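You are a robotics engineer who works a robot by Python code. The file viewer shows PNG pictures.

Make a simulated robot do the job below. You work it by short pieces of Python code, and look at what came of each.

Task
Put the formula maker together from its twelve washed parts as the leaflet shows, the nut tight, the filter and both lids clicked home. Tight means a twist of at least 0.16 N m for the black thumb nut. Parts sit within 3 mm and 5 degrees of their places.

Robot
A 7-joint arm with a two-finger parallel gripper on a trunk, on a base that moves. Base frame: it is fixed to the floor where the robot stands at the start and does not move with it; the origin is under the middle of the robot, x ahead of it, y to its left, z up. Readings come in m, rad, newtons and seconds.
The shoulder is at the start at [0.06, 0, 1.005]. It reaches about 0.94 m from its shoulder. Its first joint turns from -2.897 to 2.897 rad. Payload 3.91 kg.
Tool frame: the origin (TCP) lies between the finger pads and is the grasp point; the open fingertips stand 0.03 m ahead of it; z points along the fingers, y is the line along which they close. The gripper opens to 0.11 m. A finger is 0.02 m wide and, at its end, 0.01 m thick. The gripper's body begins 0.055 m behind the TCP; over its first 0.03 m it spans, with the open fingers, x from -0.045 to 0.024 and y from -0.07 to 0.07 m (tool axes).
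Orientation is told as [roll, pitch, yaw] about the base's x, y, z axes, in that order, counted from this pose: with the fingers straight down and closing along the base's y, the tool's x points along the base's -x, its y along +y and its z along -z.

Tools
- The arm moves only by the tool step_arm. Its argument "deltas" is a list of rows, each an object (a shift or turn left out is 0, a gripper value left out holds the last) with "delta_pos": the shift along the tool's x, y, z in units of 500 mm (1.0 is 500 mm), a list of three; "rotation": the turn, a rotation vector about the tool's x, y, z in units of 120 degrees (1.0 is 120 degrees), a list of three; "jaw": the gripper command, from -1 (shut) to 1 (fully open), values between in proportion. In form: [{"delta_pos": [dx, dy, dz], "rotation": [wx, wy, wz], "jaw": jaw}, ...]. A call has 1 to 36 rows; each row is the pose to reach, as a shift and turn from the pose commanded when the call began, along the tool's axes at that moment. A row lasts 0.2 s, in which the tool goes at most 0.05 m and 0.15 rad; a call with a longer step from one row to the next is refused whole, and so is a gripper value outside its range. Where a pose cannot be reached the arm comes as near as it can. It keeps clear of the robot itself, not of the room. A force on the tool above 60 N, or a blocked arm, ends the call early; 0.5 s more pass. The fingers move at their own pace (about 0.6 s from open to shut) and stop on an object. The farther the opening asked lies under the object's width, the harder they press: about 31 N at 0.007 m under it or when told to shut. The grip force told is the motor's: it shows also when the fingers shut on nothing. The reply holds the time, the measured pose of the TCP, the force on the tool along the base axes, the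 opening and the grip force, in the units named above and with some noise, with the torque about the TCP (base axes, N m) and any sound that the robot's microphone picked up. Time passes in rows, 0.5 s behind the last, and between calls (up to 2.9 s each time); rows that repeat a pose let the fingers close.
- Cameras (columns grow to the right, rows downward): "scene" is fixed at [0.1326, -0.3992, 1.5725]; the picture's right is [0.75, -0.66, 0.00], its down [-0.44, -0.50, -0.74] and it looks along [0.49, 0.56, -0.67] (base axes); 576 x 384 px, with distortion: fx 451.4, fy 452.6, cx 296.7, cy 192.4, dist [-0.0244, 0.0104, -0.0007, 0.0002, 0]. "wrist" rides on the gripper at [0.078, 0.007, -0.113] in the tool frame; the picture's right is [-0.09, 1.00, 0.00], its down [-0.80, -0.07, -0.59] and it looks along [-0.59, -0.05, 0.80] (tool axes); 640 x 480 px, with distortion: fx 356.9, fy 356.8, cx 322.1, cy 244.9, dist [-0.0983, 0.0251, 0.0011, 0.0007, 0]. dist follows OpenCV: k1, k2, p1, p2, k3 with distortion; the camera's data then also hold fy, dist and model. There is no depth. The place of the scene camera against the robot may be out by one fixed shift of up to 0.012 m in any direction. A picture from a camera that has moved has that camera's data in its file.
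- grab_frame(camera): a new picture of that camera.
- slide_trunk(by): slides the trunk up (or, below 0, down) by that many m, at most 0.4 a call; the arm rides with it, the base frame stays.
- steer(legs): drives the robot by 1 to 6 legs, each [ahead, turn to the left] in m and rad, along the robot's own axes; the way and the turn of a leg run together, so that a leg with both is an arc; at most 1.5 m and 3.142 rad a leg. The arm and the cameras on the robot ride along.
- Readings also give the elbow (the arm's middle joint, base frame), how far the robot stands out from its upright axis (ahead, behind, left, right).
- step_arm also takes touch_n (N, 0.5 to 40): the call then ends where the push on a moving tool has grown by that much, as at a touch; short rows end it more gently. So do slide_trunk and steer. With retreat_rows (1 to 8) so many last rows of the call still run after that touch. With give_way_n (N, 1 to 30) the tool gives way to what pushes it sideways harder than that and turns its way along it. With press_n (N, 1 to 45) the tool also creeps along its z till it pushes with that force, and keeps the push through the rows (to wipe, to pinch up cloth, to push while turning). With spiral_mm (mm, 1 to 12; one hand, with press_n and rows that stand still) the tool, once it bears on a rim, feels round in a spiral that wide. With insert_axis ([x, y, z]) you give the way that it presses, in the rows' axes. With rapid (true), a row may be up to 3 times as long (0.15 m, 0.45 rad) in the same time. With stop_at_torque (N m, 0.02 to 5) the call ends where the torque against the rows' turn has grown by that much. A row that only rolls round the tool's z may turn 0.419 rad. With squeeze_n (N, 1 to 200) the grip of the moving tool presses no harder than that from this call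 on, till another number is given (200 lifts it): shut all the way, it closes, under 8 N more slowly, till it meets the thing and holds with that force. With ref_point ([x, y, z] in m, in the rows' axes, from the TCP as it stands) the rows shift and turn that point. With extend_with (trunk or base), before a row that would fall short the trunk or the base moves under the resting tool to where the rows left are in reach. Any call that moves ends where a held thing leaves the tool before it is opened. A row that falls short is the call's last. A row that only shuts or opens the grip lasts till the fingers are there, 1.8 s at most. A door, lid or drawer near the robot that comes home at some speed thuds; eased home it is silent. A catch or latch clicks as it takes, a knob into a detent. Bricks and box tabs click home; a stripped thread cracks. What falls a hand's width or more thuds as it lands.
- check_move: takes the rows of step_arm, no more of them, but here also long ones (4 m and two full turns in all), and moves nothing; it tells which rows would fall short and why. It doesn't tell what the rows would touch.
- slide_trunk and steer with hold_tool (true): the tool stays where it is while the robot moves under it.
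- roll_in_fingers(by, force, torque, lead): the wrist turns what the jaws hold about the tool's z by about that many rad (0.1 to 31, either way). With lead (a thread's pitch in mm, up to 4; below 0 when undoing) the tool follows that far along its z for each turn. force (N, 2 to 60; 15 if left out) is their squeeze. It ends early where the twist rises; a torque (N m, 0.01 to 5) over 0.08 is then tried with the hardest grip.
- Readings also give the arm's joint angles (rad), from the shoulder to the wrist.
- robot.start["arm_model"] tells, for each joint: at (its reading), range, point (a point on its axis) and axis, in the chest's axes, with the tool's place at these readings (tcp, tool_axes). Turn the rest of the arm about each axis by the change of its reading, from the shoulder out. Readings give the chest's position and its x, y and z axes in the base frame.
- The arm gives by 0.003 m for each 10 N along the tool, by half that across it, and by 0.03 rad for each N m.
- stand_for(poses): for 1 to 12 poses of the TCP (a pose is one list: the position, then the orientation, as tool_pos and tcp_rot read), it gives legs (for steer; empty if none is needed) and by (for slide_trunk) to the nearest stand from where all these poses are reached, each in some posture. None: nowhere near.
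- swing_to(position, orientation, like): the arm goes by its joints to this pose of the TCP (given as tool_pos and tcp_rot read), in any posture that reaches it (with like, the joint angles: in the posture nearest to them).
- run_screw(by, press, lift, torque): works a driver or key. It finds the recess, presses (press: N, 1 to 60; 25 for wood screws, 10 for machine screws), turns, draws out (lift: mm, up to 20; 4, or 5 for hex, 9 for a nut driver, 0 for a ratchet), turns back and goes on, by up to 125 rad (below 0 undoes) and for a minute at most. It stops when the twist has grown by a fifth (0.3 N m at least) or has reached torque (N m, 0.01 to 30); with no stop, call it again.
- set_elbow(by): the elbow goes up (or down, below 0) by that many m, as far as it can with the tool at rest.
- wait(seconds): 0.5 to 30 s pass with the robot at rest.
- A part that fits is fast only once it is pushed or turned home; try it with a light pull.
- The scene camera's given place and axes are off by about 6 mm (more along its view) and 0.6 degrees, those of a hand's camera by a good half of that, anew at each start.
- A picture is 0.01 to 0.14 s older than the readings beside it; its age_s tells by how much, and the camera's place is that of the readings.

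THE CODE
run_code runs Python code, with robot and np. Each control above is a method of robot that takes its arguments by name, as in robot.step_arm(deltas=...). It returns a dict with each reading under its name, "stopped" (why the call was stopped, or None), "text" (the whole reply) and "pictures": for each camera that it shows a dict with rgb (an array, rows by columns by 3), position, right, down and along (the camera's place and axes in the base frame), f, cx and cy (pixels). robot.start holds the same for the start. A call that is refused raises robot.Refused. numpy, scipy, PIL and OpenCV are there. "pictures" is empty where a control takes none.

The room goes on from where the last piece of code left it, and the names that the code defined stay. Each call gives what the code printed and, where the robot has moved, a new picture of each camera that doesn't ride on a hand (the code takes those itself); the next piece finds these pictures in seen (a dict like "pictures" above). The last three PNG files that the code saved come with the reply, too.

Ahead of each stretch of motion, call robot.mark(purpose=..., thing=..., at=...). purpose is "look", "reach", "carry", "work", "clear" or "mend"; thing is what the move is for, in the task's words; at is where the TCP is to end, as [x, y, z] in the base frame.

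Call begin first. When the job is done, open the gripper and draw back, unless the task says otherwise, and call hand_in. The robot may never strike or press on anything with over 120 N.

Request:
begin()

```text
The code runs in /workdir/runs/start0.
t: 0.0
tool_pos: [0.4408, 0.0615, 1.1588]
tcp_rot: [-0.001, -0.001, 0.0]
ft_force: [-1.0, -0.3, 0.5]
ft_torque: [-0.02, -0.02, 0.0]
opening: 0.1099
grasp_force: 0.2
joint angles: [-0.279, -0.01, -0.12, 1.756, -0.002, 1.398, 0.161]
elbow: [0.0891, 0.0054, 1.3878]
trunk travel left (down, up): [-0.45, 0.16]
robot x, y, heading: [0.0017, -0.0007, 0.003]
stands out: [0.485, 0.25, 0.258, 0.258]
chest position: [0.0002, 0.0008, 1.0055]
chest axes: [[1.0, 0.0, 0.0], [0.0, 1.0, -0.0001], [0.0, 0.0001, 1.0]]
at 0 s; pictures: scene
```

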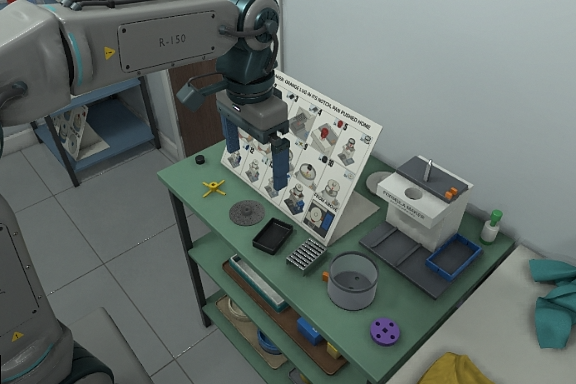

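```python
import numpy as np, cv2, json
from PIL import Image
print(robot.start.keys())
for k,v in robot.start.items():
    if k!='pictures': print(k, v)
print(robot.start['pictures'].keys())
for k,v in robot.start['pictures']['scene'].items():
    if k!='rgb': print(k,v)
r=robot.grab_frame(camera='wrist')
print(r['text'])
w=r['pictures']['wrist']
for k,v in w.items():
    if k!='rgb': print(k,v)
Image.fromarray(w['rgb']).save('w0.png')
s=robot.start['pictures']['scene']
Image.fromarray(s['rgb']).resize((1728,1152),Image.LANCZOS).save('s0.png')
```

```text
dict_keys(['stopped', 'text', 't', 'tool_pos', 'tcp_rot', 'ft_force', 'ft_torque', 'opening', 'grasp_force', 'joint angles', 'elbow', 'trunk travel left (down, up)', 'robot x, y, heading', 'stands out', 'chest position', 'chest axes', 'pictures', 'arm_model'])
stopped None
text t: 0.0
tool_pos: [0.4408, 0.0615, 1.1588]
tcp_rot: [-0.001, -0.001, 0.0]
ft_force: [-1.0, -0.3, 0.5]
ft_torque: [-0.02, -0.02, 0.0]
opening: 0.1099
grasp_force: 0.2
joint angles: [-0.279, -0.01, -0.12, 1.756, -0.002, 1.398, 0.161]
elbow: [0.0891, 0.0054, 1.3878]
trunk travel left (down, up): [-0.45, 0.16]
robot x, y, heading: [0.0017, -0.0007, 0.003]
stands out: [0.485, 0.25, 0.258, 0.258]
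chest position: [0.0002, 0.0008, 1.0055]
chest axes: [[1.0, 0.0, 0.0], [0.0, 1.0, -0.0001], [0.0, 0.0001, 1.0]]
t 0.0
tool_pos [0.4408, 0.0615, 1.1588]
tcp_rot [-0.001, -0.001, 0.0]
ft_force [-1.0, -0.3, 0.5]
ft_torque [-0.02, -0.02, 0.0]
opening 0.1099
grasp_force 0.2
joint angles [-0.279, -0.01, -0.12, 1.756, -0.002, 1.398, 0.161]
elbow [0.0891, 0.0054, 1.3878]
trunk travel left (down, up) [-0.45, 0.16]
robot x, y, heading [0.0017, -0.0007, 0.003]
stands out [0.485, 0.25, 0.258, 0.258]
chest position [0.0002, 0.0008, 1.0055]
chest axes [[1.0, 0.0, 0.0], [0.0, 1.0, -0.0001], [0.0, 0.0001, 1.0]]
arm_model {'at': [-0.2796, -0.01082, -0.1199, 1.7551, -0.0014, 1.39731, 0.15987], 'range': [[-2.86234, 2.86234], [-1.46608, 2.05949], [-2.56563, 2.56563], [0.03491, 2.56563], [-2.86234, 2.86234], [-2.00713, 2.00713], [-3.00197, 3.00197]], 'point': [[0.06, -0.0001, -0.1599], [0.06, -0.0001, 0.0001], [0.0588, -0.0004, 0.1141], [0.0933, 0.0047, 0.3805], [0.2087, 0.0233, 0.3984], [0.4401, 0.0606, 0.3573], [0.4401, 0.0606, 0.2873]], 'axis': [[0.0, 0.0001, -1.0], [-0.2759, 0.9612, 0.0001], [-0.0105, -0.0031, 0.9999], [-0.159, 0.9873, 0.0014], [0.9724, 0.1568, -0.1726], [-0.1592, 0.9872, 0.0001], [0.0, 0.0001, -1.0]], 'slides': [False, False, False, False, False, False, False], 'tcp': [0.4401, 0.0606, 0.1523], 'tool_axes': [[-1.0, 0.0, 0.0], [0.0, 1.0, 0.0001], [0.0, 0.0001, -1.0]]}
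dict_keys(['scene', 'wrist'])
position [ 0.1326 -0.3992  1.5725]
right [ 0.7497 -0.6618  0.    ]
down [-0.4445 -0.5035 -0.7409]
along [ 0.4903  0.5555 -0.6716]
f 451.4
cx 296.7
cy 192.4
fy 452.6
dist [-0.0244  0.0104 -0.0007  0.0002  0.    ]
model radial
age_s 0.03
taken
position [0.3604 0.0677 1.2697]
right [ 8.93e-02  9.96e-01 -3.00e-04]
down [ 0.8    -0.0716  0.5956]
along [ 0.5932 -0.0534 -0.8032]
f 356.9
cx 322.1
cy 244.9
fy 356.8
dist [-0.0983  0.0251  0.0011  0.0007  0.    ]
model radial
age_s 0.028
at 0 s; pictures: w0.png, s0.png
```

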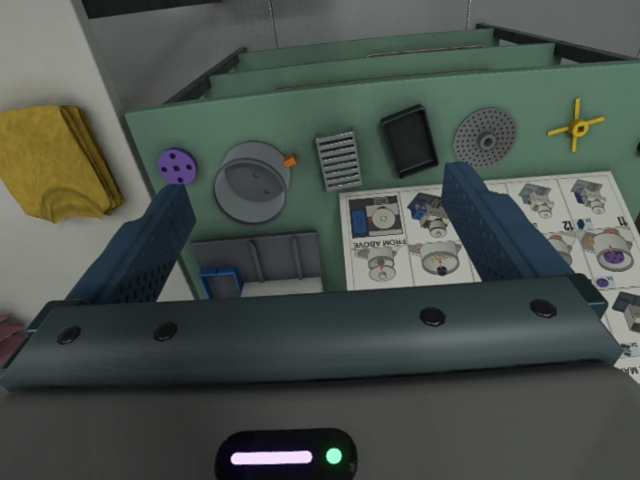

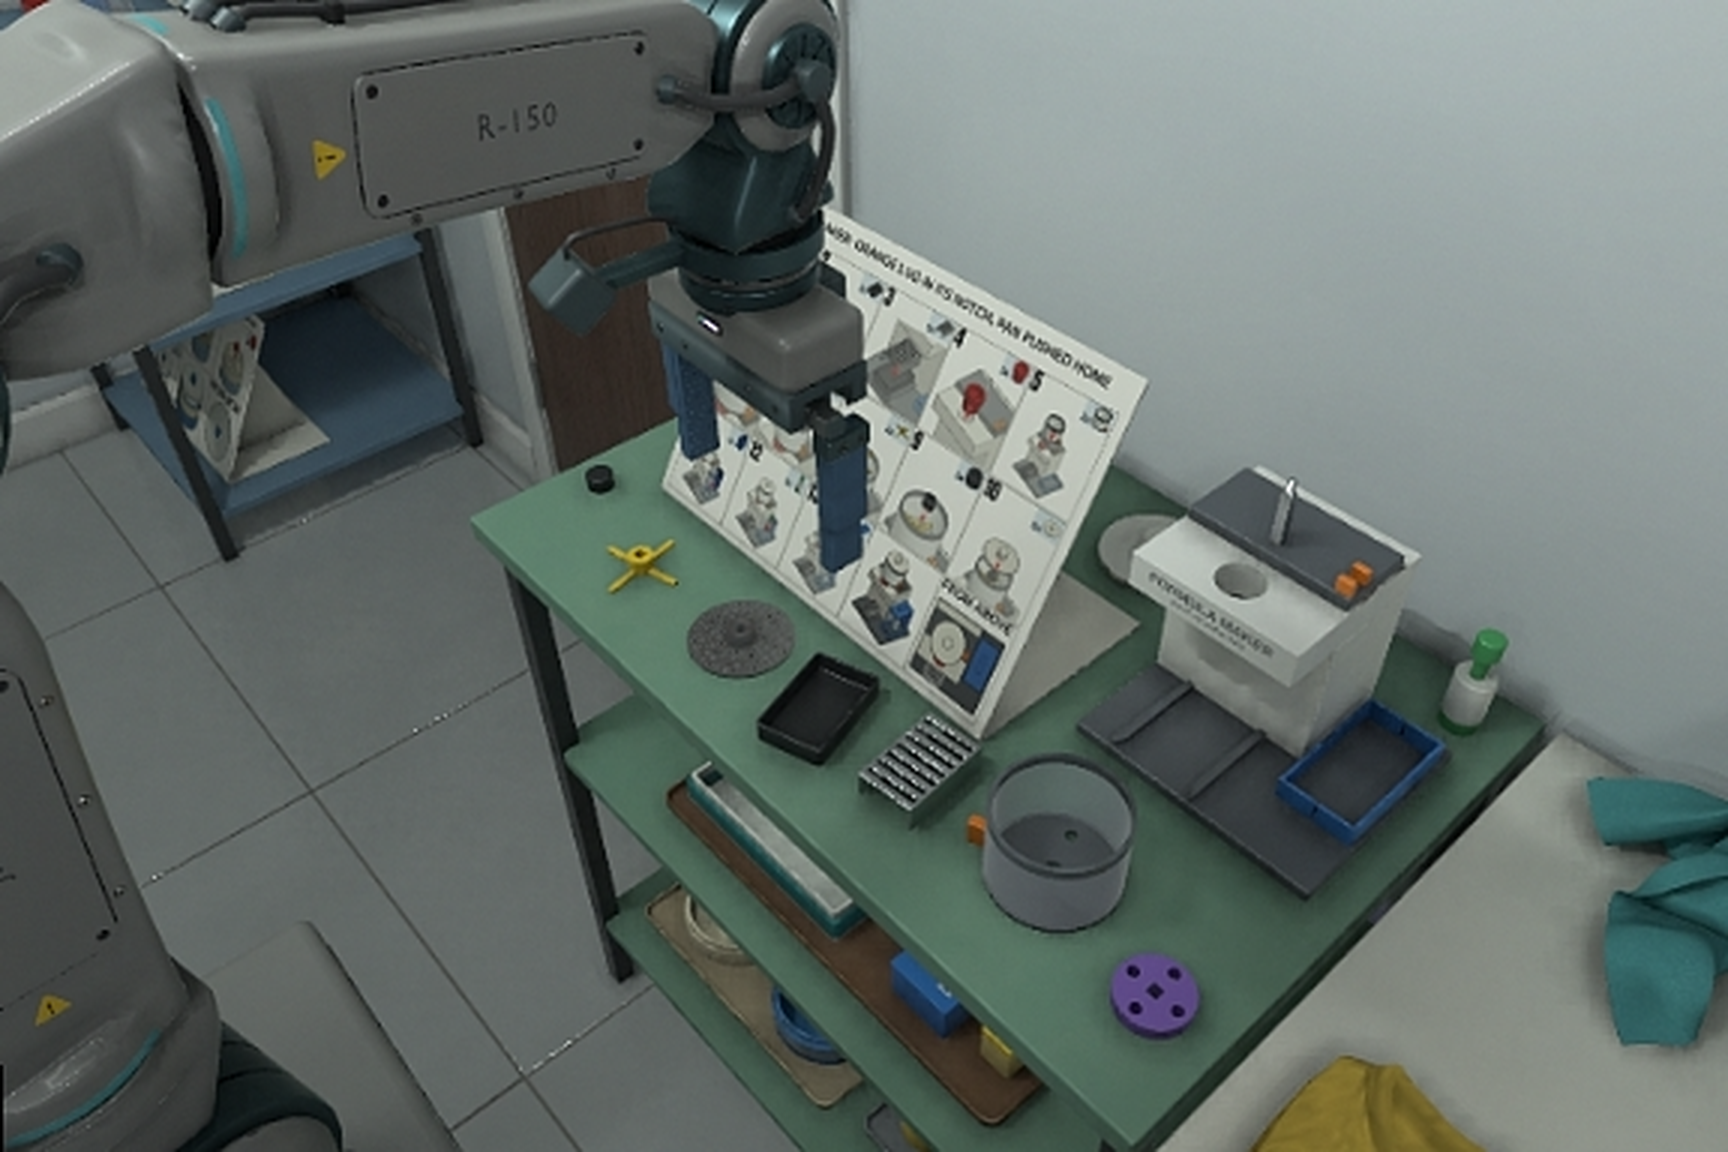

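```python
from scipy.spatial.transform import Rotation as Rot
import os
def camK(c): return np.array([[c['f'],0,c['cx']],[0,c['fy'],c['cy']],[0,0,1.]])
def camR(c):
    R=np.array([c['right'],c['down'],c['along']],float).T
    u,s,vt=np.linalg.svd(R); return u@vt
def ray(c,uv):
    p=cv2.undistortPointsIter(np.array([[uv]],float),camK(c),np.array(c['dist'],float),None,None,(cv2.TERM_CRITERIA_COUNT|cv2.TERM_CRITERIA_EPS,50,1e-9))[0,0]
    d=camR(c)@np.array([p[0],p[1],1.]); return np.array(c['position'],float), d/np.linalg.norm(d)
def onz(c,uv,z):
    o,d=ray(c,uv); return o+d*(z-o[2])/d[2]
def proj(c,P):
    P=np.atleast_2d(np.array(P,float)); q=(P-np.array(c['position']))@camR(c)
    uv,_=cv2.projectPoints(q,np.zeros(3),np.zeros(3),camK(c),np.array(c['dist'],float)); return uv[:,0]
def tri(obs):
    A=np.zeros((3,3));b=np.zeros(3);rs=[]
    for c,uv in obs:
        o,d=ray(c,uv);M=np.eye(3)-np.outer(d,d);A+=M;b+=M@o;rs.append((o,M))
    P=np.linalg.solve(A,b); return P,[round(float(np.linalg.norm(M@(P-o)))*1000,1) for o,M in rs]
def avg(cam,n=8):
    acc=None;ps=[]
    for i in range(n):
        c=robot.grab_frame(camera=cam)['pictures'][cam]
        acc=c['rgb'].astype(float) if acc is None else acc+c['rgb']; ps.append(c)
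    c=dict(c); c['rgb']=np.clip(acc/n+.5,0,255).astype(np.uint8)
    for k in ['position','right','down','along']: c[k]=np.mean([p[k] for p in ps],axis=0)
    return c
def crop(c,box,scale,name,rot=False,grid=0,gamma=1.0):
    x0,y0,x1,y1=box
    im=c['rgb'][y0:y1,x0:x1]
    if gamma!=1: im=(255*(im/255.)**gamma).astype(np.uint8)
    im=cv2.resize(im,None,fx=scale,fy=scale,interpolation=cv2.INTER_CUBIC)
    if grid:
        for x in range((x0//grid+1)*grid,x1,grid):
            X=int((x-x0+.5)*scale); cv2.line(im,(X,0),(X,8),(255,255,0),1); cv2.putText(im,str(x),(X-12,20),0,.4,(255,255,0),1)
        for y in range((y0//grid+1)*grid,y1,grid):
            Y=int((y-y0+.5)*scale); cv2.line(im,(0,Y),(8,Y),(255,255,0),1); cv2.putText(im,str(y),(10,Y+4),0,.4,(255,255,0),1)
    if rot: im=im[::-1,::-1]
    Image.fromarray(np.ascontiguousarray(im)).save(name); return im
np.set_printoptions(precision=4,suppress=True)
S0=avg('scene',12); W0=avg('wrist',12)
for n,a,b in [('purple',(385,330),(177,167)),('star',(213.5,185),(579,127)),('disc',(247,208),(489,141)),('lug',(325,274),(291,160)),('leaf BR',(327,245),(339,193)),('leaf BL',(221,162),(610,172)),('tablecorner',(377,382),(125,113))]:
    print(n,tri([(S0,a),(W0,b)]))
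crop(S0,(210,60,390,250),6,'a.png')
crop(W0,(330,160,640,390),4,'b.png',rot=True)
crop(S0,(350,140,520,310),6,'c.png',grid=10)
print(robot.wait.__doc__)
```

```text
purple (array([ 0.5589, -0.1636,  0.7957]), [7.0, 7.0])
star (array([0.5382, 0.3921, 0.8152]), [7.9, 7.9])
disc (array([0.5588, 0.2798, 0.7993]), [8.7, 8.7])
lug (array([0.5617, 0.0049, 0.8031]), [6.8, 6.8])
leaf BR (array([0.6301, 0.0688, 0.787 ]), [8.0, 8.0])
leaf BL (array([0.6266, 0.4931, 0.7816]), [7.5, 7.5])
tablecorner (array([ 0.476 , -0.2177,  0.784 ]), [6.6, 6.6])
None
at 0 s; pictures: a.png, b.png, c.png
```

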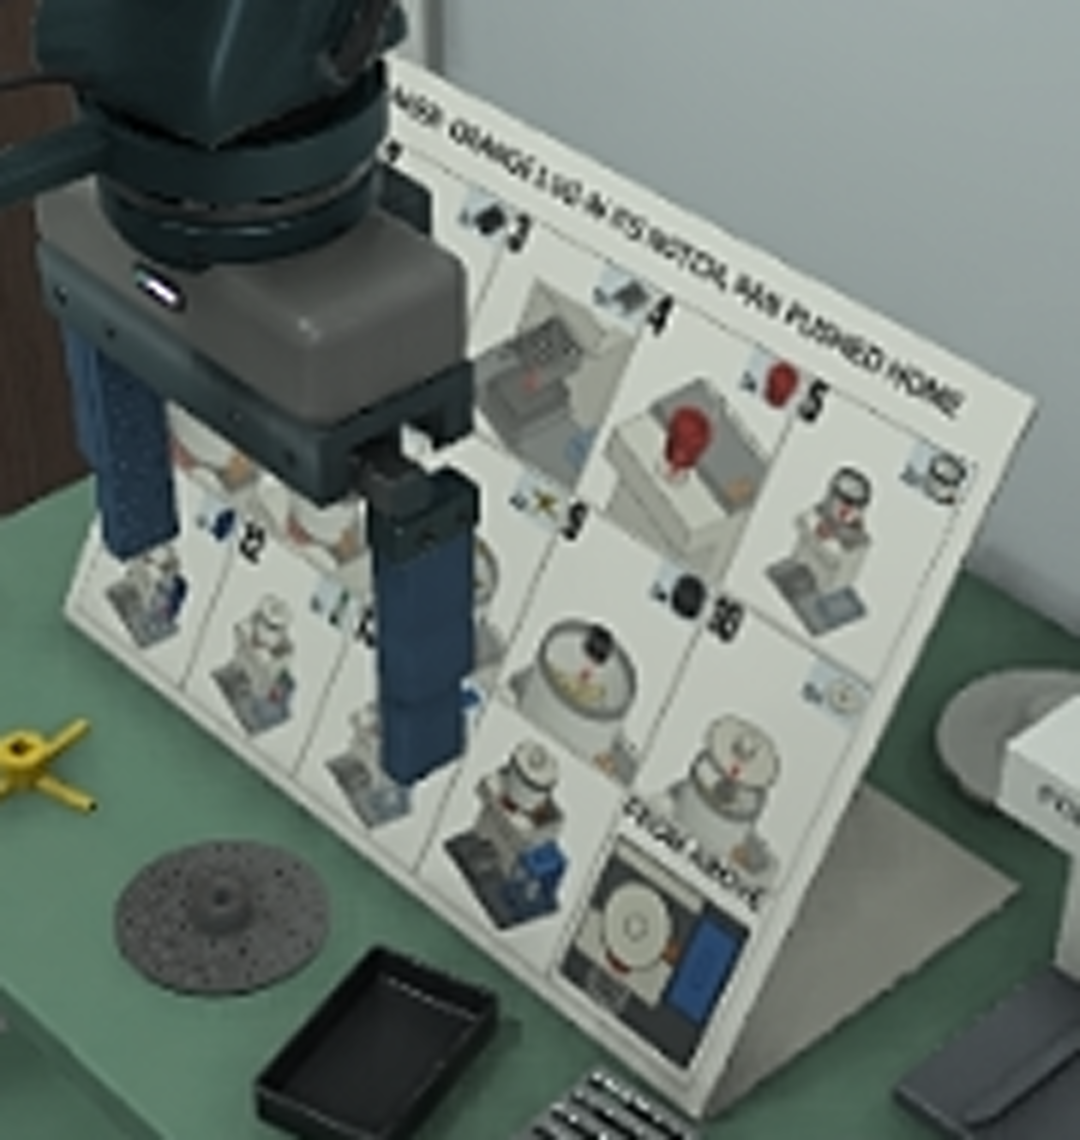

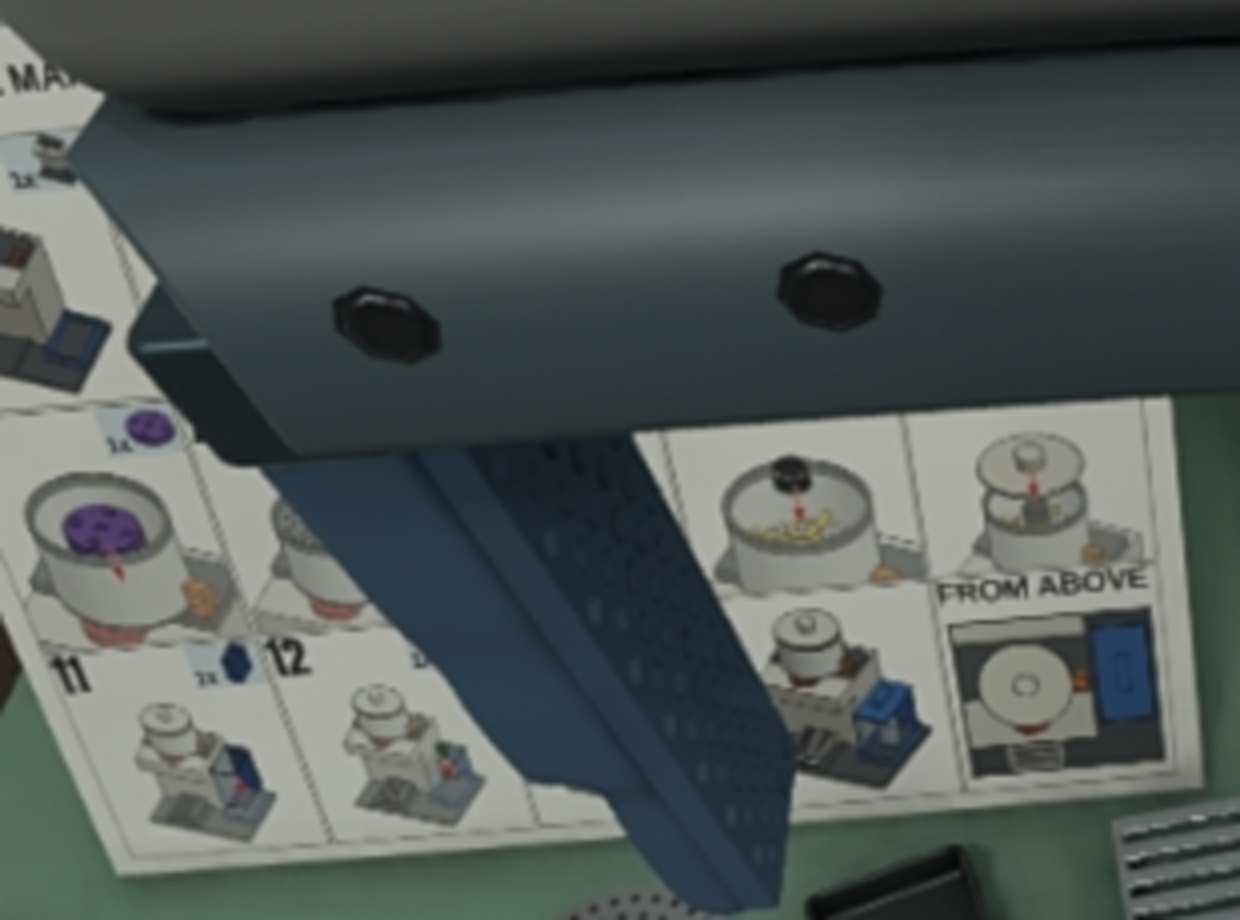

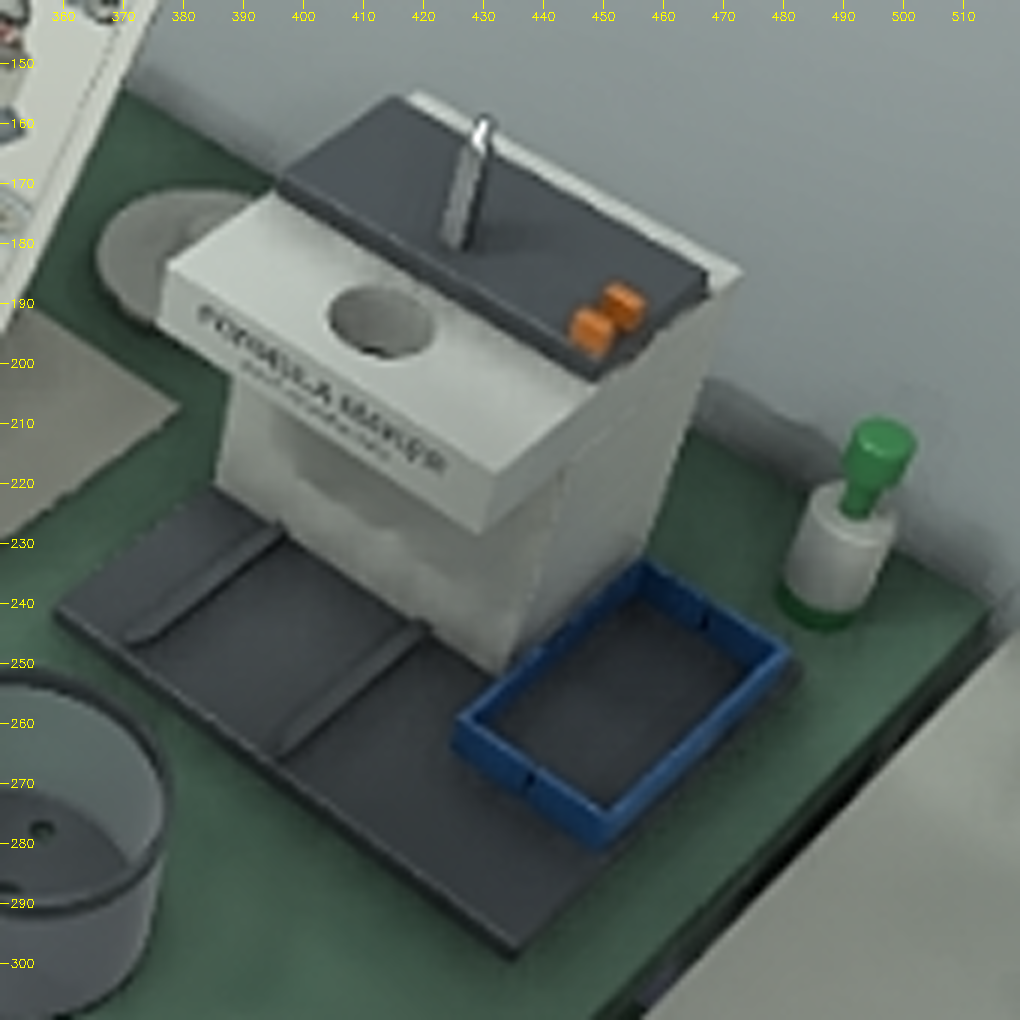

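```python
def onplane(c,uv,p0,n):
    o,d=ray(c,uv); n=np.array(n,float); return o+d*((np.array(p0)-o)@n)/(d@n)
zt=0.78
for n,uv in [('plate FR',(435,297)),('plate FL',(358.5,241)),('plate BR',(483,251)),('body FR',(432,251)),('body FL',(385,220)),('body BR',(457,231)),('railL f',(371,246)),('railL b',(396,227)),('railR f',(395,265)),('railR b',(420,244))]:
    print(n,onz(S0,uv,zt+0.006))
p0=onz(S0,(432,251),zt+.006)
for n,uv in [('head FR top',(432,218)),('head FR bot',(430,228)),('body BR top',(473,184.5)),('deck FR',(448,200)),('deck BR',(467,185))]:
    print(n,onplane(S0,uv,p0,[0,1,0]))
for n,uv in [('leaf BR',(327,245)),('leaf BL',(221,162)),('leaf foot back',(379,207)),('table FR',(377,382)),('table FL',(157,173)),('table BR',(514,241)),('filter',(486,239)),('lid',(383,183)),('nut',(200,161))]:
    print(n,onz(S0,uv,zt))
p0=onz(S0,(327,245),zt)
print('leaf top',onplane(S0,(382,126),p0,[0,1,0]))
crop(W0,(300,90,460,210),7,'a.png',grid=10,gamma=.6)
crop(S0,(240,205,340,285),10,'b.png',grid=10,gamma=.6)
crop(W0,(140,120,340,310),5,'c.png',grid=10,gamma=.8)
```

```text
plate FR [ 0.7085 -0.1799  0.786 ]
plate FL [0.7034 0.0307 0.786 ]
plate BR [ 0.8936 -0.1784  0.786 ]
body FR [ 0.8064 -0.1009  0.786 ]
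body FL [0.8018 0.0343 0.786 ]
body BR [ 0.9022 -0.1032  0.786 ]
railL f [0.7137 0.0013 0.786 ]
railL b [0.8036 0.0016 0.786 ]
railR f [ 0.7119 -0.0708  0.786 ]
railR b [ 0.803  -0.0698  0.786 ]
head FR top [ 0.7601 -0.1009  0.9237]
head FR bot [ 0.764  -0.1009  0.8917]
body BR top [ 0.9072 -0.1009  0.9281]
deck FR [ 0.8078 -0.1009  0.9438]
deck BR [ 0.8766 -0.1009  0.9444]
leaf BR [0.644 0.074 0.78 ]
leaf BL [0.6352 0.4934 0.78  ]
leaf foot back [0.8307 0.0776 0.78  ]
table FR [ 0.4847 -0.2179  0.78  ]
table FL [0.4754 0.5699 0.78  ]
table BR [ 0.9813 -0.2086  0.78  ]
filter [ 0.9374 -0.1613  0.78  ]
lid [0.9091 0.1313 0.78  ]
nut [0.5931 0.5367 0.78  ]
leaf top [0.7871 0.074  1.0443]
at 0 s; pictures: a.png, b.png, c.png
```

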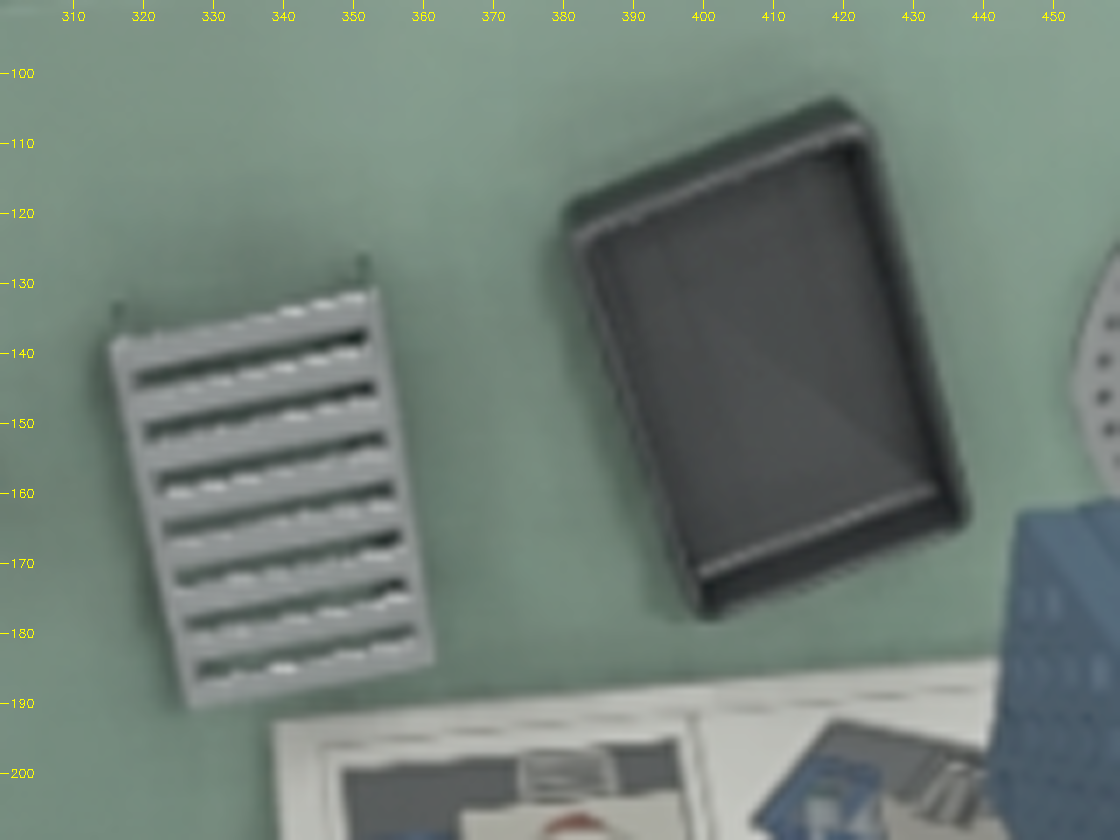

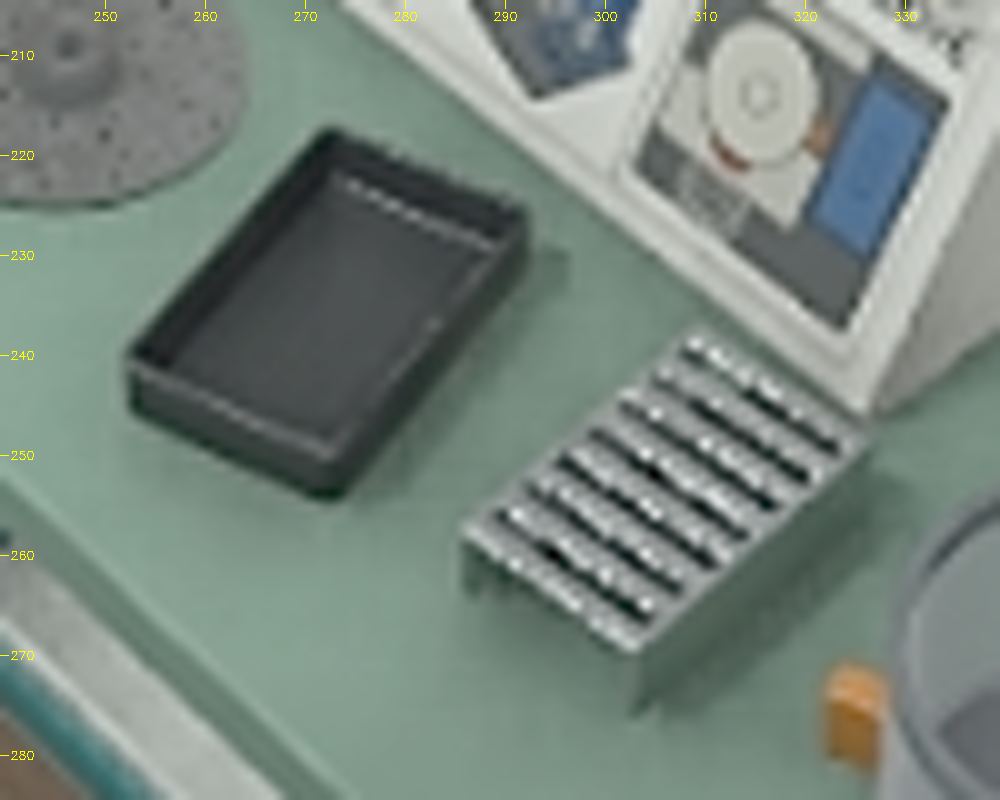

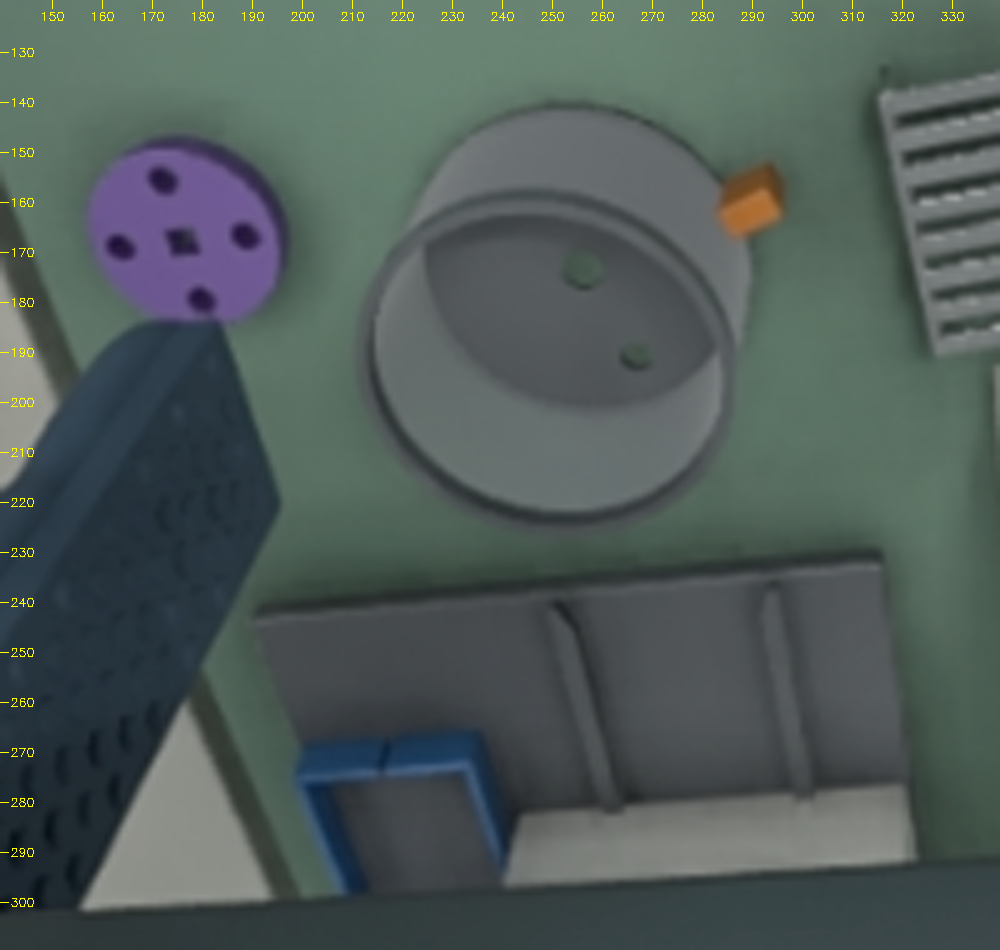

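```python
from scipy.spatial.transform import Slerp
from scipy.ndimage import gaussian_filter1d
R0=np.diag([-1.,1,-1])
def rpy2R(r): return Rot.from_euler('xyz',r).as_matrix()@R0
def R2rpy(R): return Rot.from_matrix(R@R0.T).as_euler('xyz')
def ori(yaw=0,tilt=0,roll=0): # degrees; tilt>0: fingers point ahead-down
    return rpy2R(np.radians([roll,-tilt,yaw]))
ST={'r':robot.start,'jaw':0.11}
LOG=[]
def upd(r,show=True):
    ST['r']=r; LOG.append({k:v for k,v in r.items() if k!='pictures'})
    if show:
        print('t',r['t'],'pos',r['tool_pos'],'rpy',np.round(np.degrees(r['tcp_rot']),1),'F',r['ft_force'],'T',r['ft_torque'],'open',r['opening'],'grip',r['grasp_force'],'stop:',r['stopped'])
        std=('t:','tool_pos','tcp_rot','ft_force','ft_torque','opening','grasp_force','elbow','trunk travel','robot x','stands out','chest')
        for l in r['text'].split('\n'):
            if not l.startswith(std): print('   ',l)
    return r
def cur(): return np.array(ST['r']['tool_pos'],float), rpy2R(ST['r']['tcp_rot'])
def jawv(w): return float(np.clip(w/0.055-1,-1,1))
def mkrows(poses,base=None):
    p0,Rr=base if base is not None else cur(); rows=[]
    for p,R,w in poses:
        row={'delta_pos':[float(x) for x in Rr.T@(np.array(p)-p0)/0.5],'rotation':[float(x) for x in Rot.from_matrix(Rr.T@R).as_rotvec()/np.radians(120)]}
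        if w is not None: row['jaw']=jawv(w)
        rows.append(row)
    return rows
def path(wps,v=0.04,w=0.12,blend=0.02,ease=True,start=None,nmin=2):
    """wps: list of (pos,R or None,opening or None); v m/row, w rad/row"""
    p,R=start if start is not None else cur(); j=ST['jaw']; P=[p];Rs=[R];J=[j];S=[0.]
    usej=any(len(x)>2 and x[2] is not None for x in wps)
    for x in wps:
        q=np.array(x[0],float); Q=x[1] if len(x)>1 and x[1] is not None else Rs[-1]; jj=x[2] if len(x)>2 and x[2] is not None else J[-1]
        vv=x[3] if len(x)>3 else v
        d=max(np.linalg.norm(q-P[-1])/vv,Rot.from_matrix(Rs[-1].T@Q).magnitude()/w,1e-3)
        P.append(q);Rs.append(Q);J.append(jj);S.append(S[-1]+d)
    S=np.array(S);P=np.array(P);T=S[-1]
    sl=Slerp(S,Rot.from_matrix(np.array(Rs)))
    ta=min(2.0,T) if ease else 0
    n=max(nmin,int(np.ceil(T+ta)));ta=min(ta,n/2)
    out=[]
    for i in range(1,n+1):
        if ease:
            vm=T/(n-ta)
            s=0.5*vm*i*i/ta if i<ta else (T-0.5*vm*(n-i)**2/ta if i>n-ta else vm*(i-ta/2))
        else: s=T*i/n
        s=min(max(s,0),T); h=min(blend/v,s,T-s)
        ss=np.linspace(s-h,s+h,9)
        q=np.array([np.interp(ss,S,P[:,k]).mean() for k in range(3)])
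        out.append((q,sl(s).as_matrix(),float(np.interp(s,S,J)) if usej else None))
    return out
def run(poses,show=True,**kw):
    r=None
    while poses:
        k=len(poses) if len(poses)<=36 else min(36,(len(poses)+1)//2)
        ch,poses=poses[:k],poses[k:]
        r=upd(robot.step_arm(deltas=mkrows(ch),**kw),show)
        if ch[-1][2] is not None: ST['jaw']=ch[-1][2]
        if r['stopped']: break
    return r
def go(wps,v=0.04,w=0.12,blend=0.02,ease=True,**kw): return run(path(wps,v,w,blend,ease),**kw)
def grip(w,**kw):
    r=upd(robot.step_arm(deltas=[{'jaw':jawv(w)}],**kw)); ST['jaw']=w; return r
def chk(wps):
    print(robot.check_move(deltas=mkrows([(x[0],x[1],None) for x in wps]))['text'])
for i in range(4):
    c=robot.grab_frame(camera='wrist'); print(list(c.keys()) if i==0 else '',c['pictures']['wrist']['position'],c['pictures']['wrist']['along'])
chk([((0.52,0.20,1.07),ori(0,28)),((0.53,0.17,0.82),ori(-15,20)),((0.72,-0.03,0.82),ori(0,20)),((0.88,0.3,1.15),ori(0,0)),((0.92,0.3,0.85),ori(0,0)),((0.93,-0.16,0.87),ori(0,0)),((0.84,-0.03,1.1),ori(0,0))])
```

```text
['stopped', 'text', 'taken', 'pictures'] [0.3604 0.0677 1.2697] [ 0.5932 -0.0534 -0.8032]
 [0.3604 0.0677 1.2697] [ 0.5932 -0.0534 -0.8032]
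 [0.3604 0.0677 1.2697] [ 0.5932 -0.0534 -0.8032]
 [0.3604 0.0677 1.2697] [ 0.5932 -0.0534 -0.8032]
would fall short: row 4, 5, 6, 7 (row 4: the arm is stretched; short by 0.255 m and 0.175 rad; no clear posture reaches the last pose from here; it does with the base 0.2 m ahead and 0.0 to the left; with extend_with the robot looks for a place from which the rows are in reach)
at 0 s; pictures: scene
```

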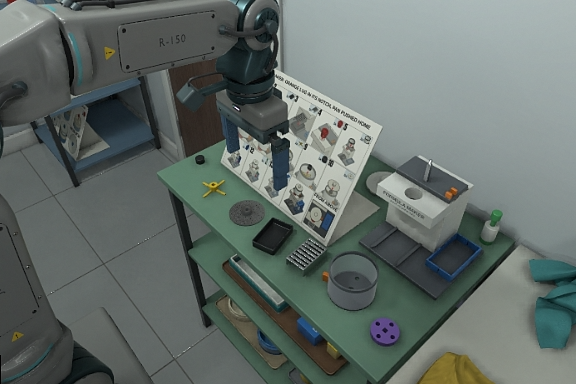

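```python
print([onz(W0,uv,0.795) for uv in [(381.5,123),(424,107.5),(438,164),(400,178)]])
robot.mark(purpose='reach',thing='drip pan (reading the leaflet on the way)',at=[0.51,0.21,1.06])
r=go([((0.51,0.21,1.06),ori(8,29))])
W1=avg('wrist',10); S1=avg('scene',10)
crop(W1,(0,0,640,330),3,'a.png',rot=True,gamma=.8)
print(W1['position'])
```

```text
[array([0.5159, 0.1333, 0.795 ]), array([0.4993, 0.1891, 0.795 ]), array([0.5816, 0.2148, 0.795 ]), array([0.5996, 0.1606, 0.795 ])]
t 1.9 pos [0.5077, 0.2096, 1.0601] rpy [  0.2 -28.8   8. ] F [-0.9, -0.1, 0.2] T [0.03, -0.01, 0.0] open 0.1099 grip 0.1 stop: None
    joint angles: [-0.468, 0.108, 0.042, 1.977, -0.312, 0.604, 0.585]
    joints allow a turn about the tool's z of: [2.443, -3.665]
[0.3855 0.2    1.1201]
at 2 s; pictures: scene, a.png
```

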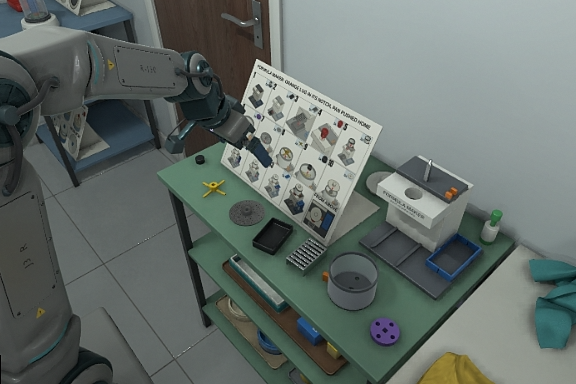

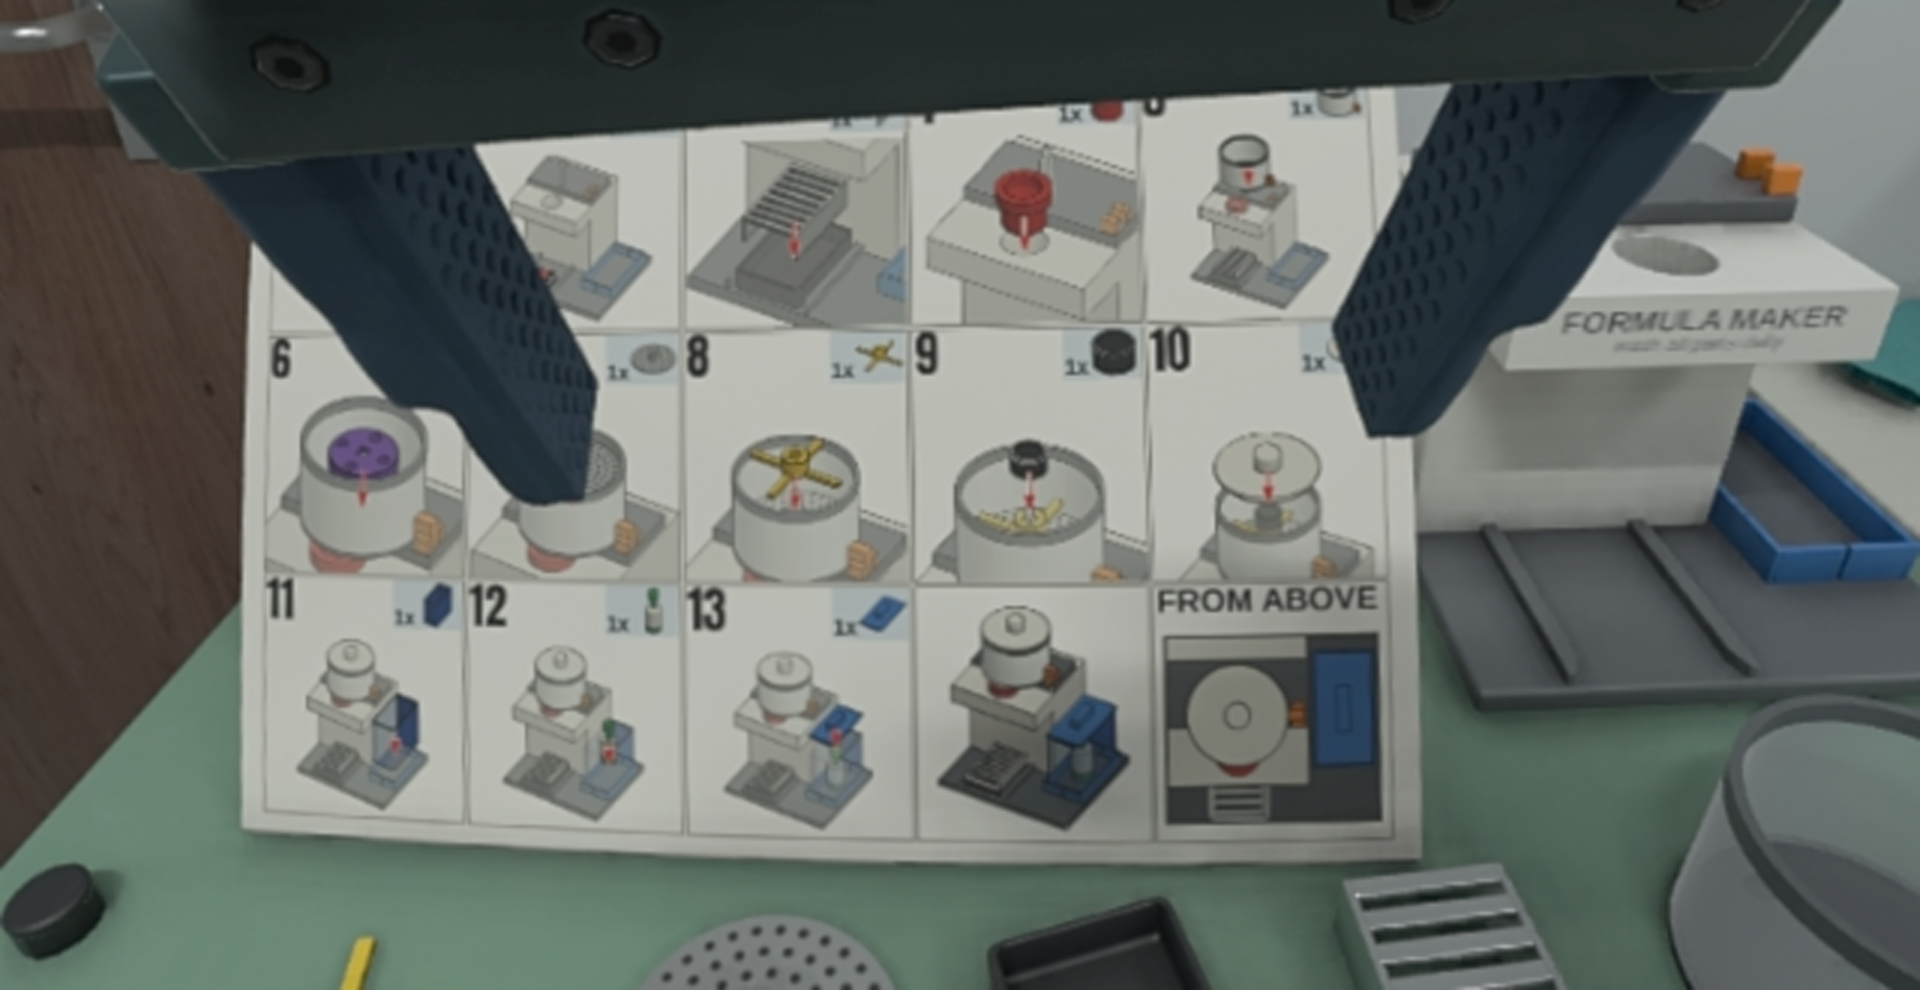

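```python
crop(W1,(165,135,400,305),7,'a.png',rot=True,gamma=.9)
crop(W1,(160,40,400,145),7,'b.png',rot=True,gamma=.8)
# rectify the leaflet in scene
src=np.float32([(257.5,58),(382.5,126),(327,246),(221,162)]); dst=np.float32([(0,0),(1260,0),(1260,900),(0,900)])
H=cv2.getPerspectiveTransform(src,dst)
Image.fromarray(cv2.warpPerspective(S1['rgb'],H,(1260,900),flags=cv2.INTER_CUBIC)).save('c.png')
```

```text
at 2 s; pictures: a.png, b.png, c.png
```

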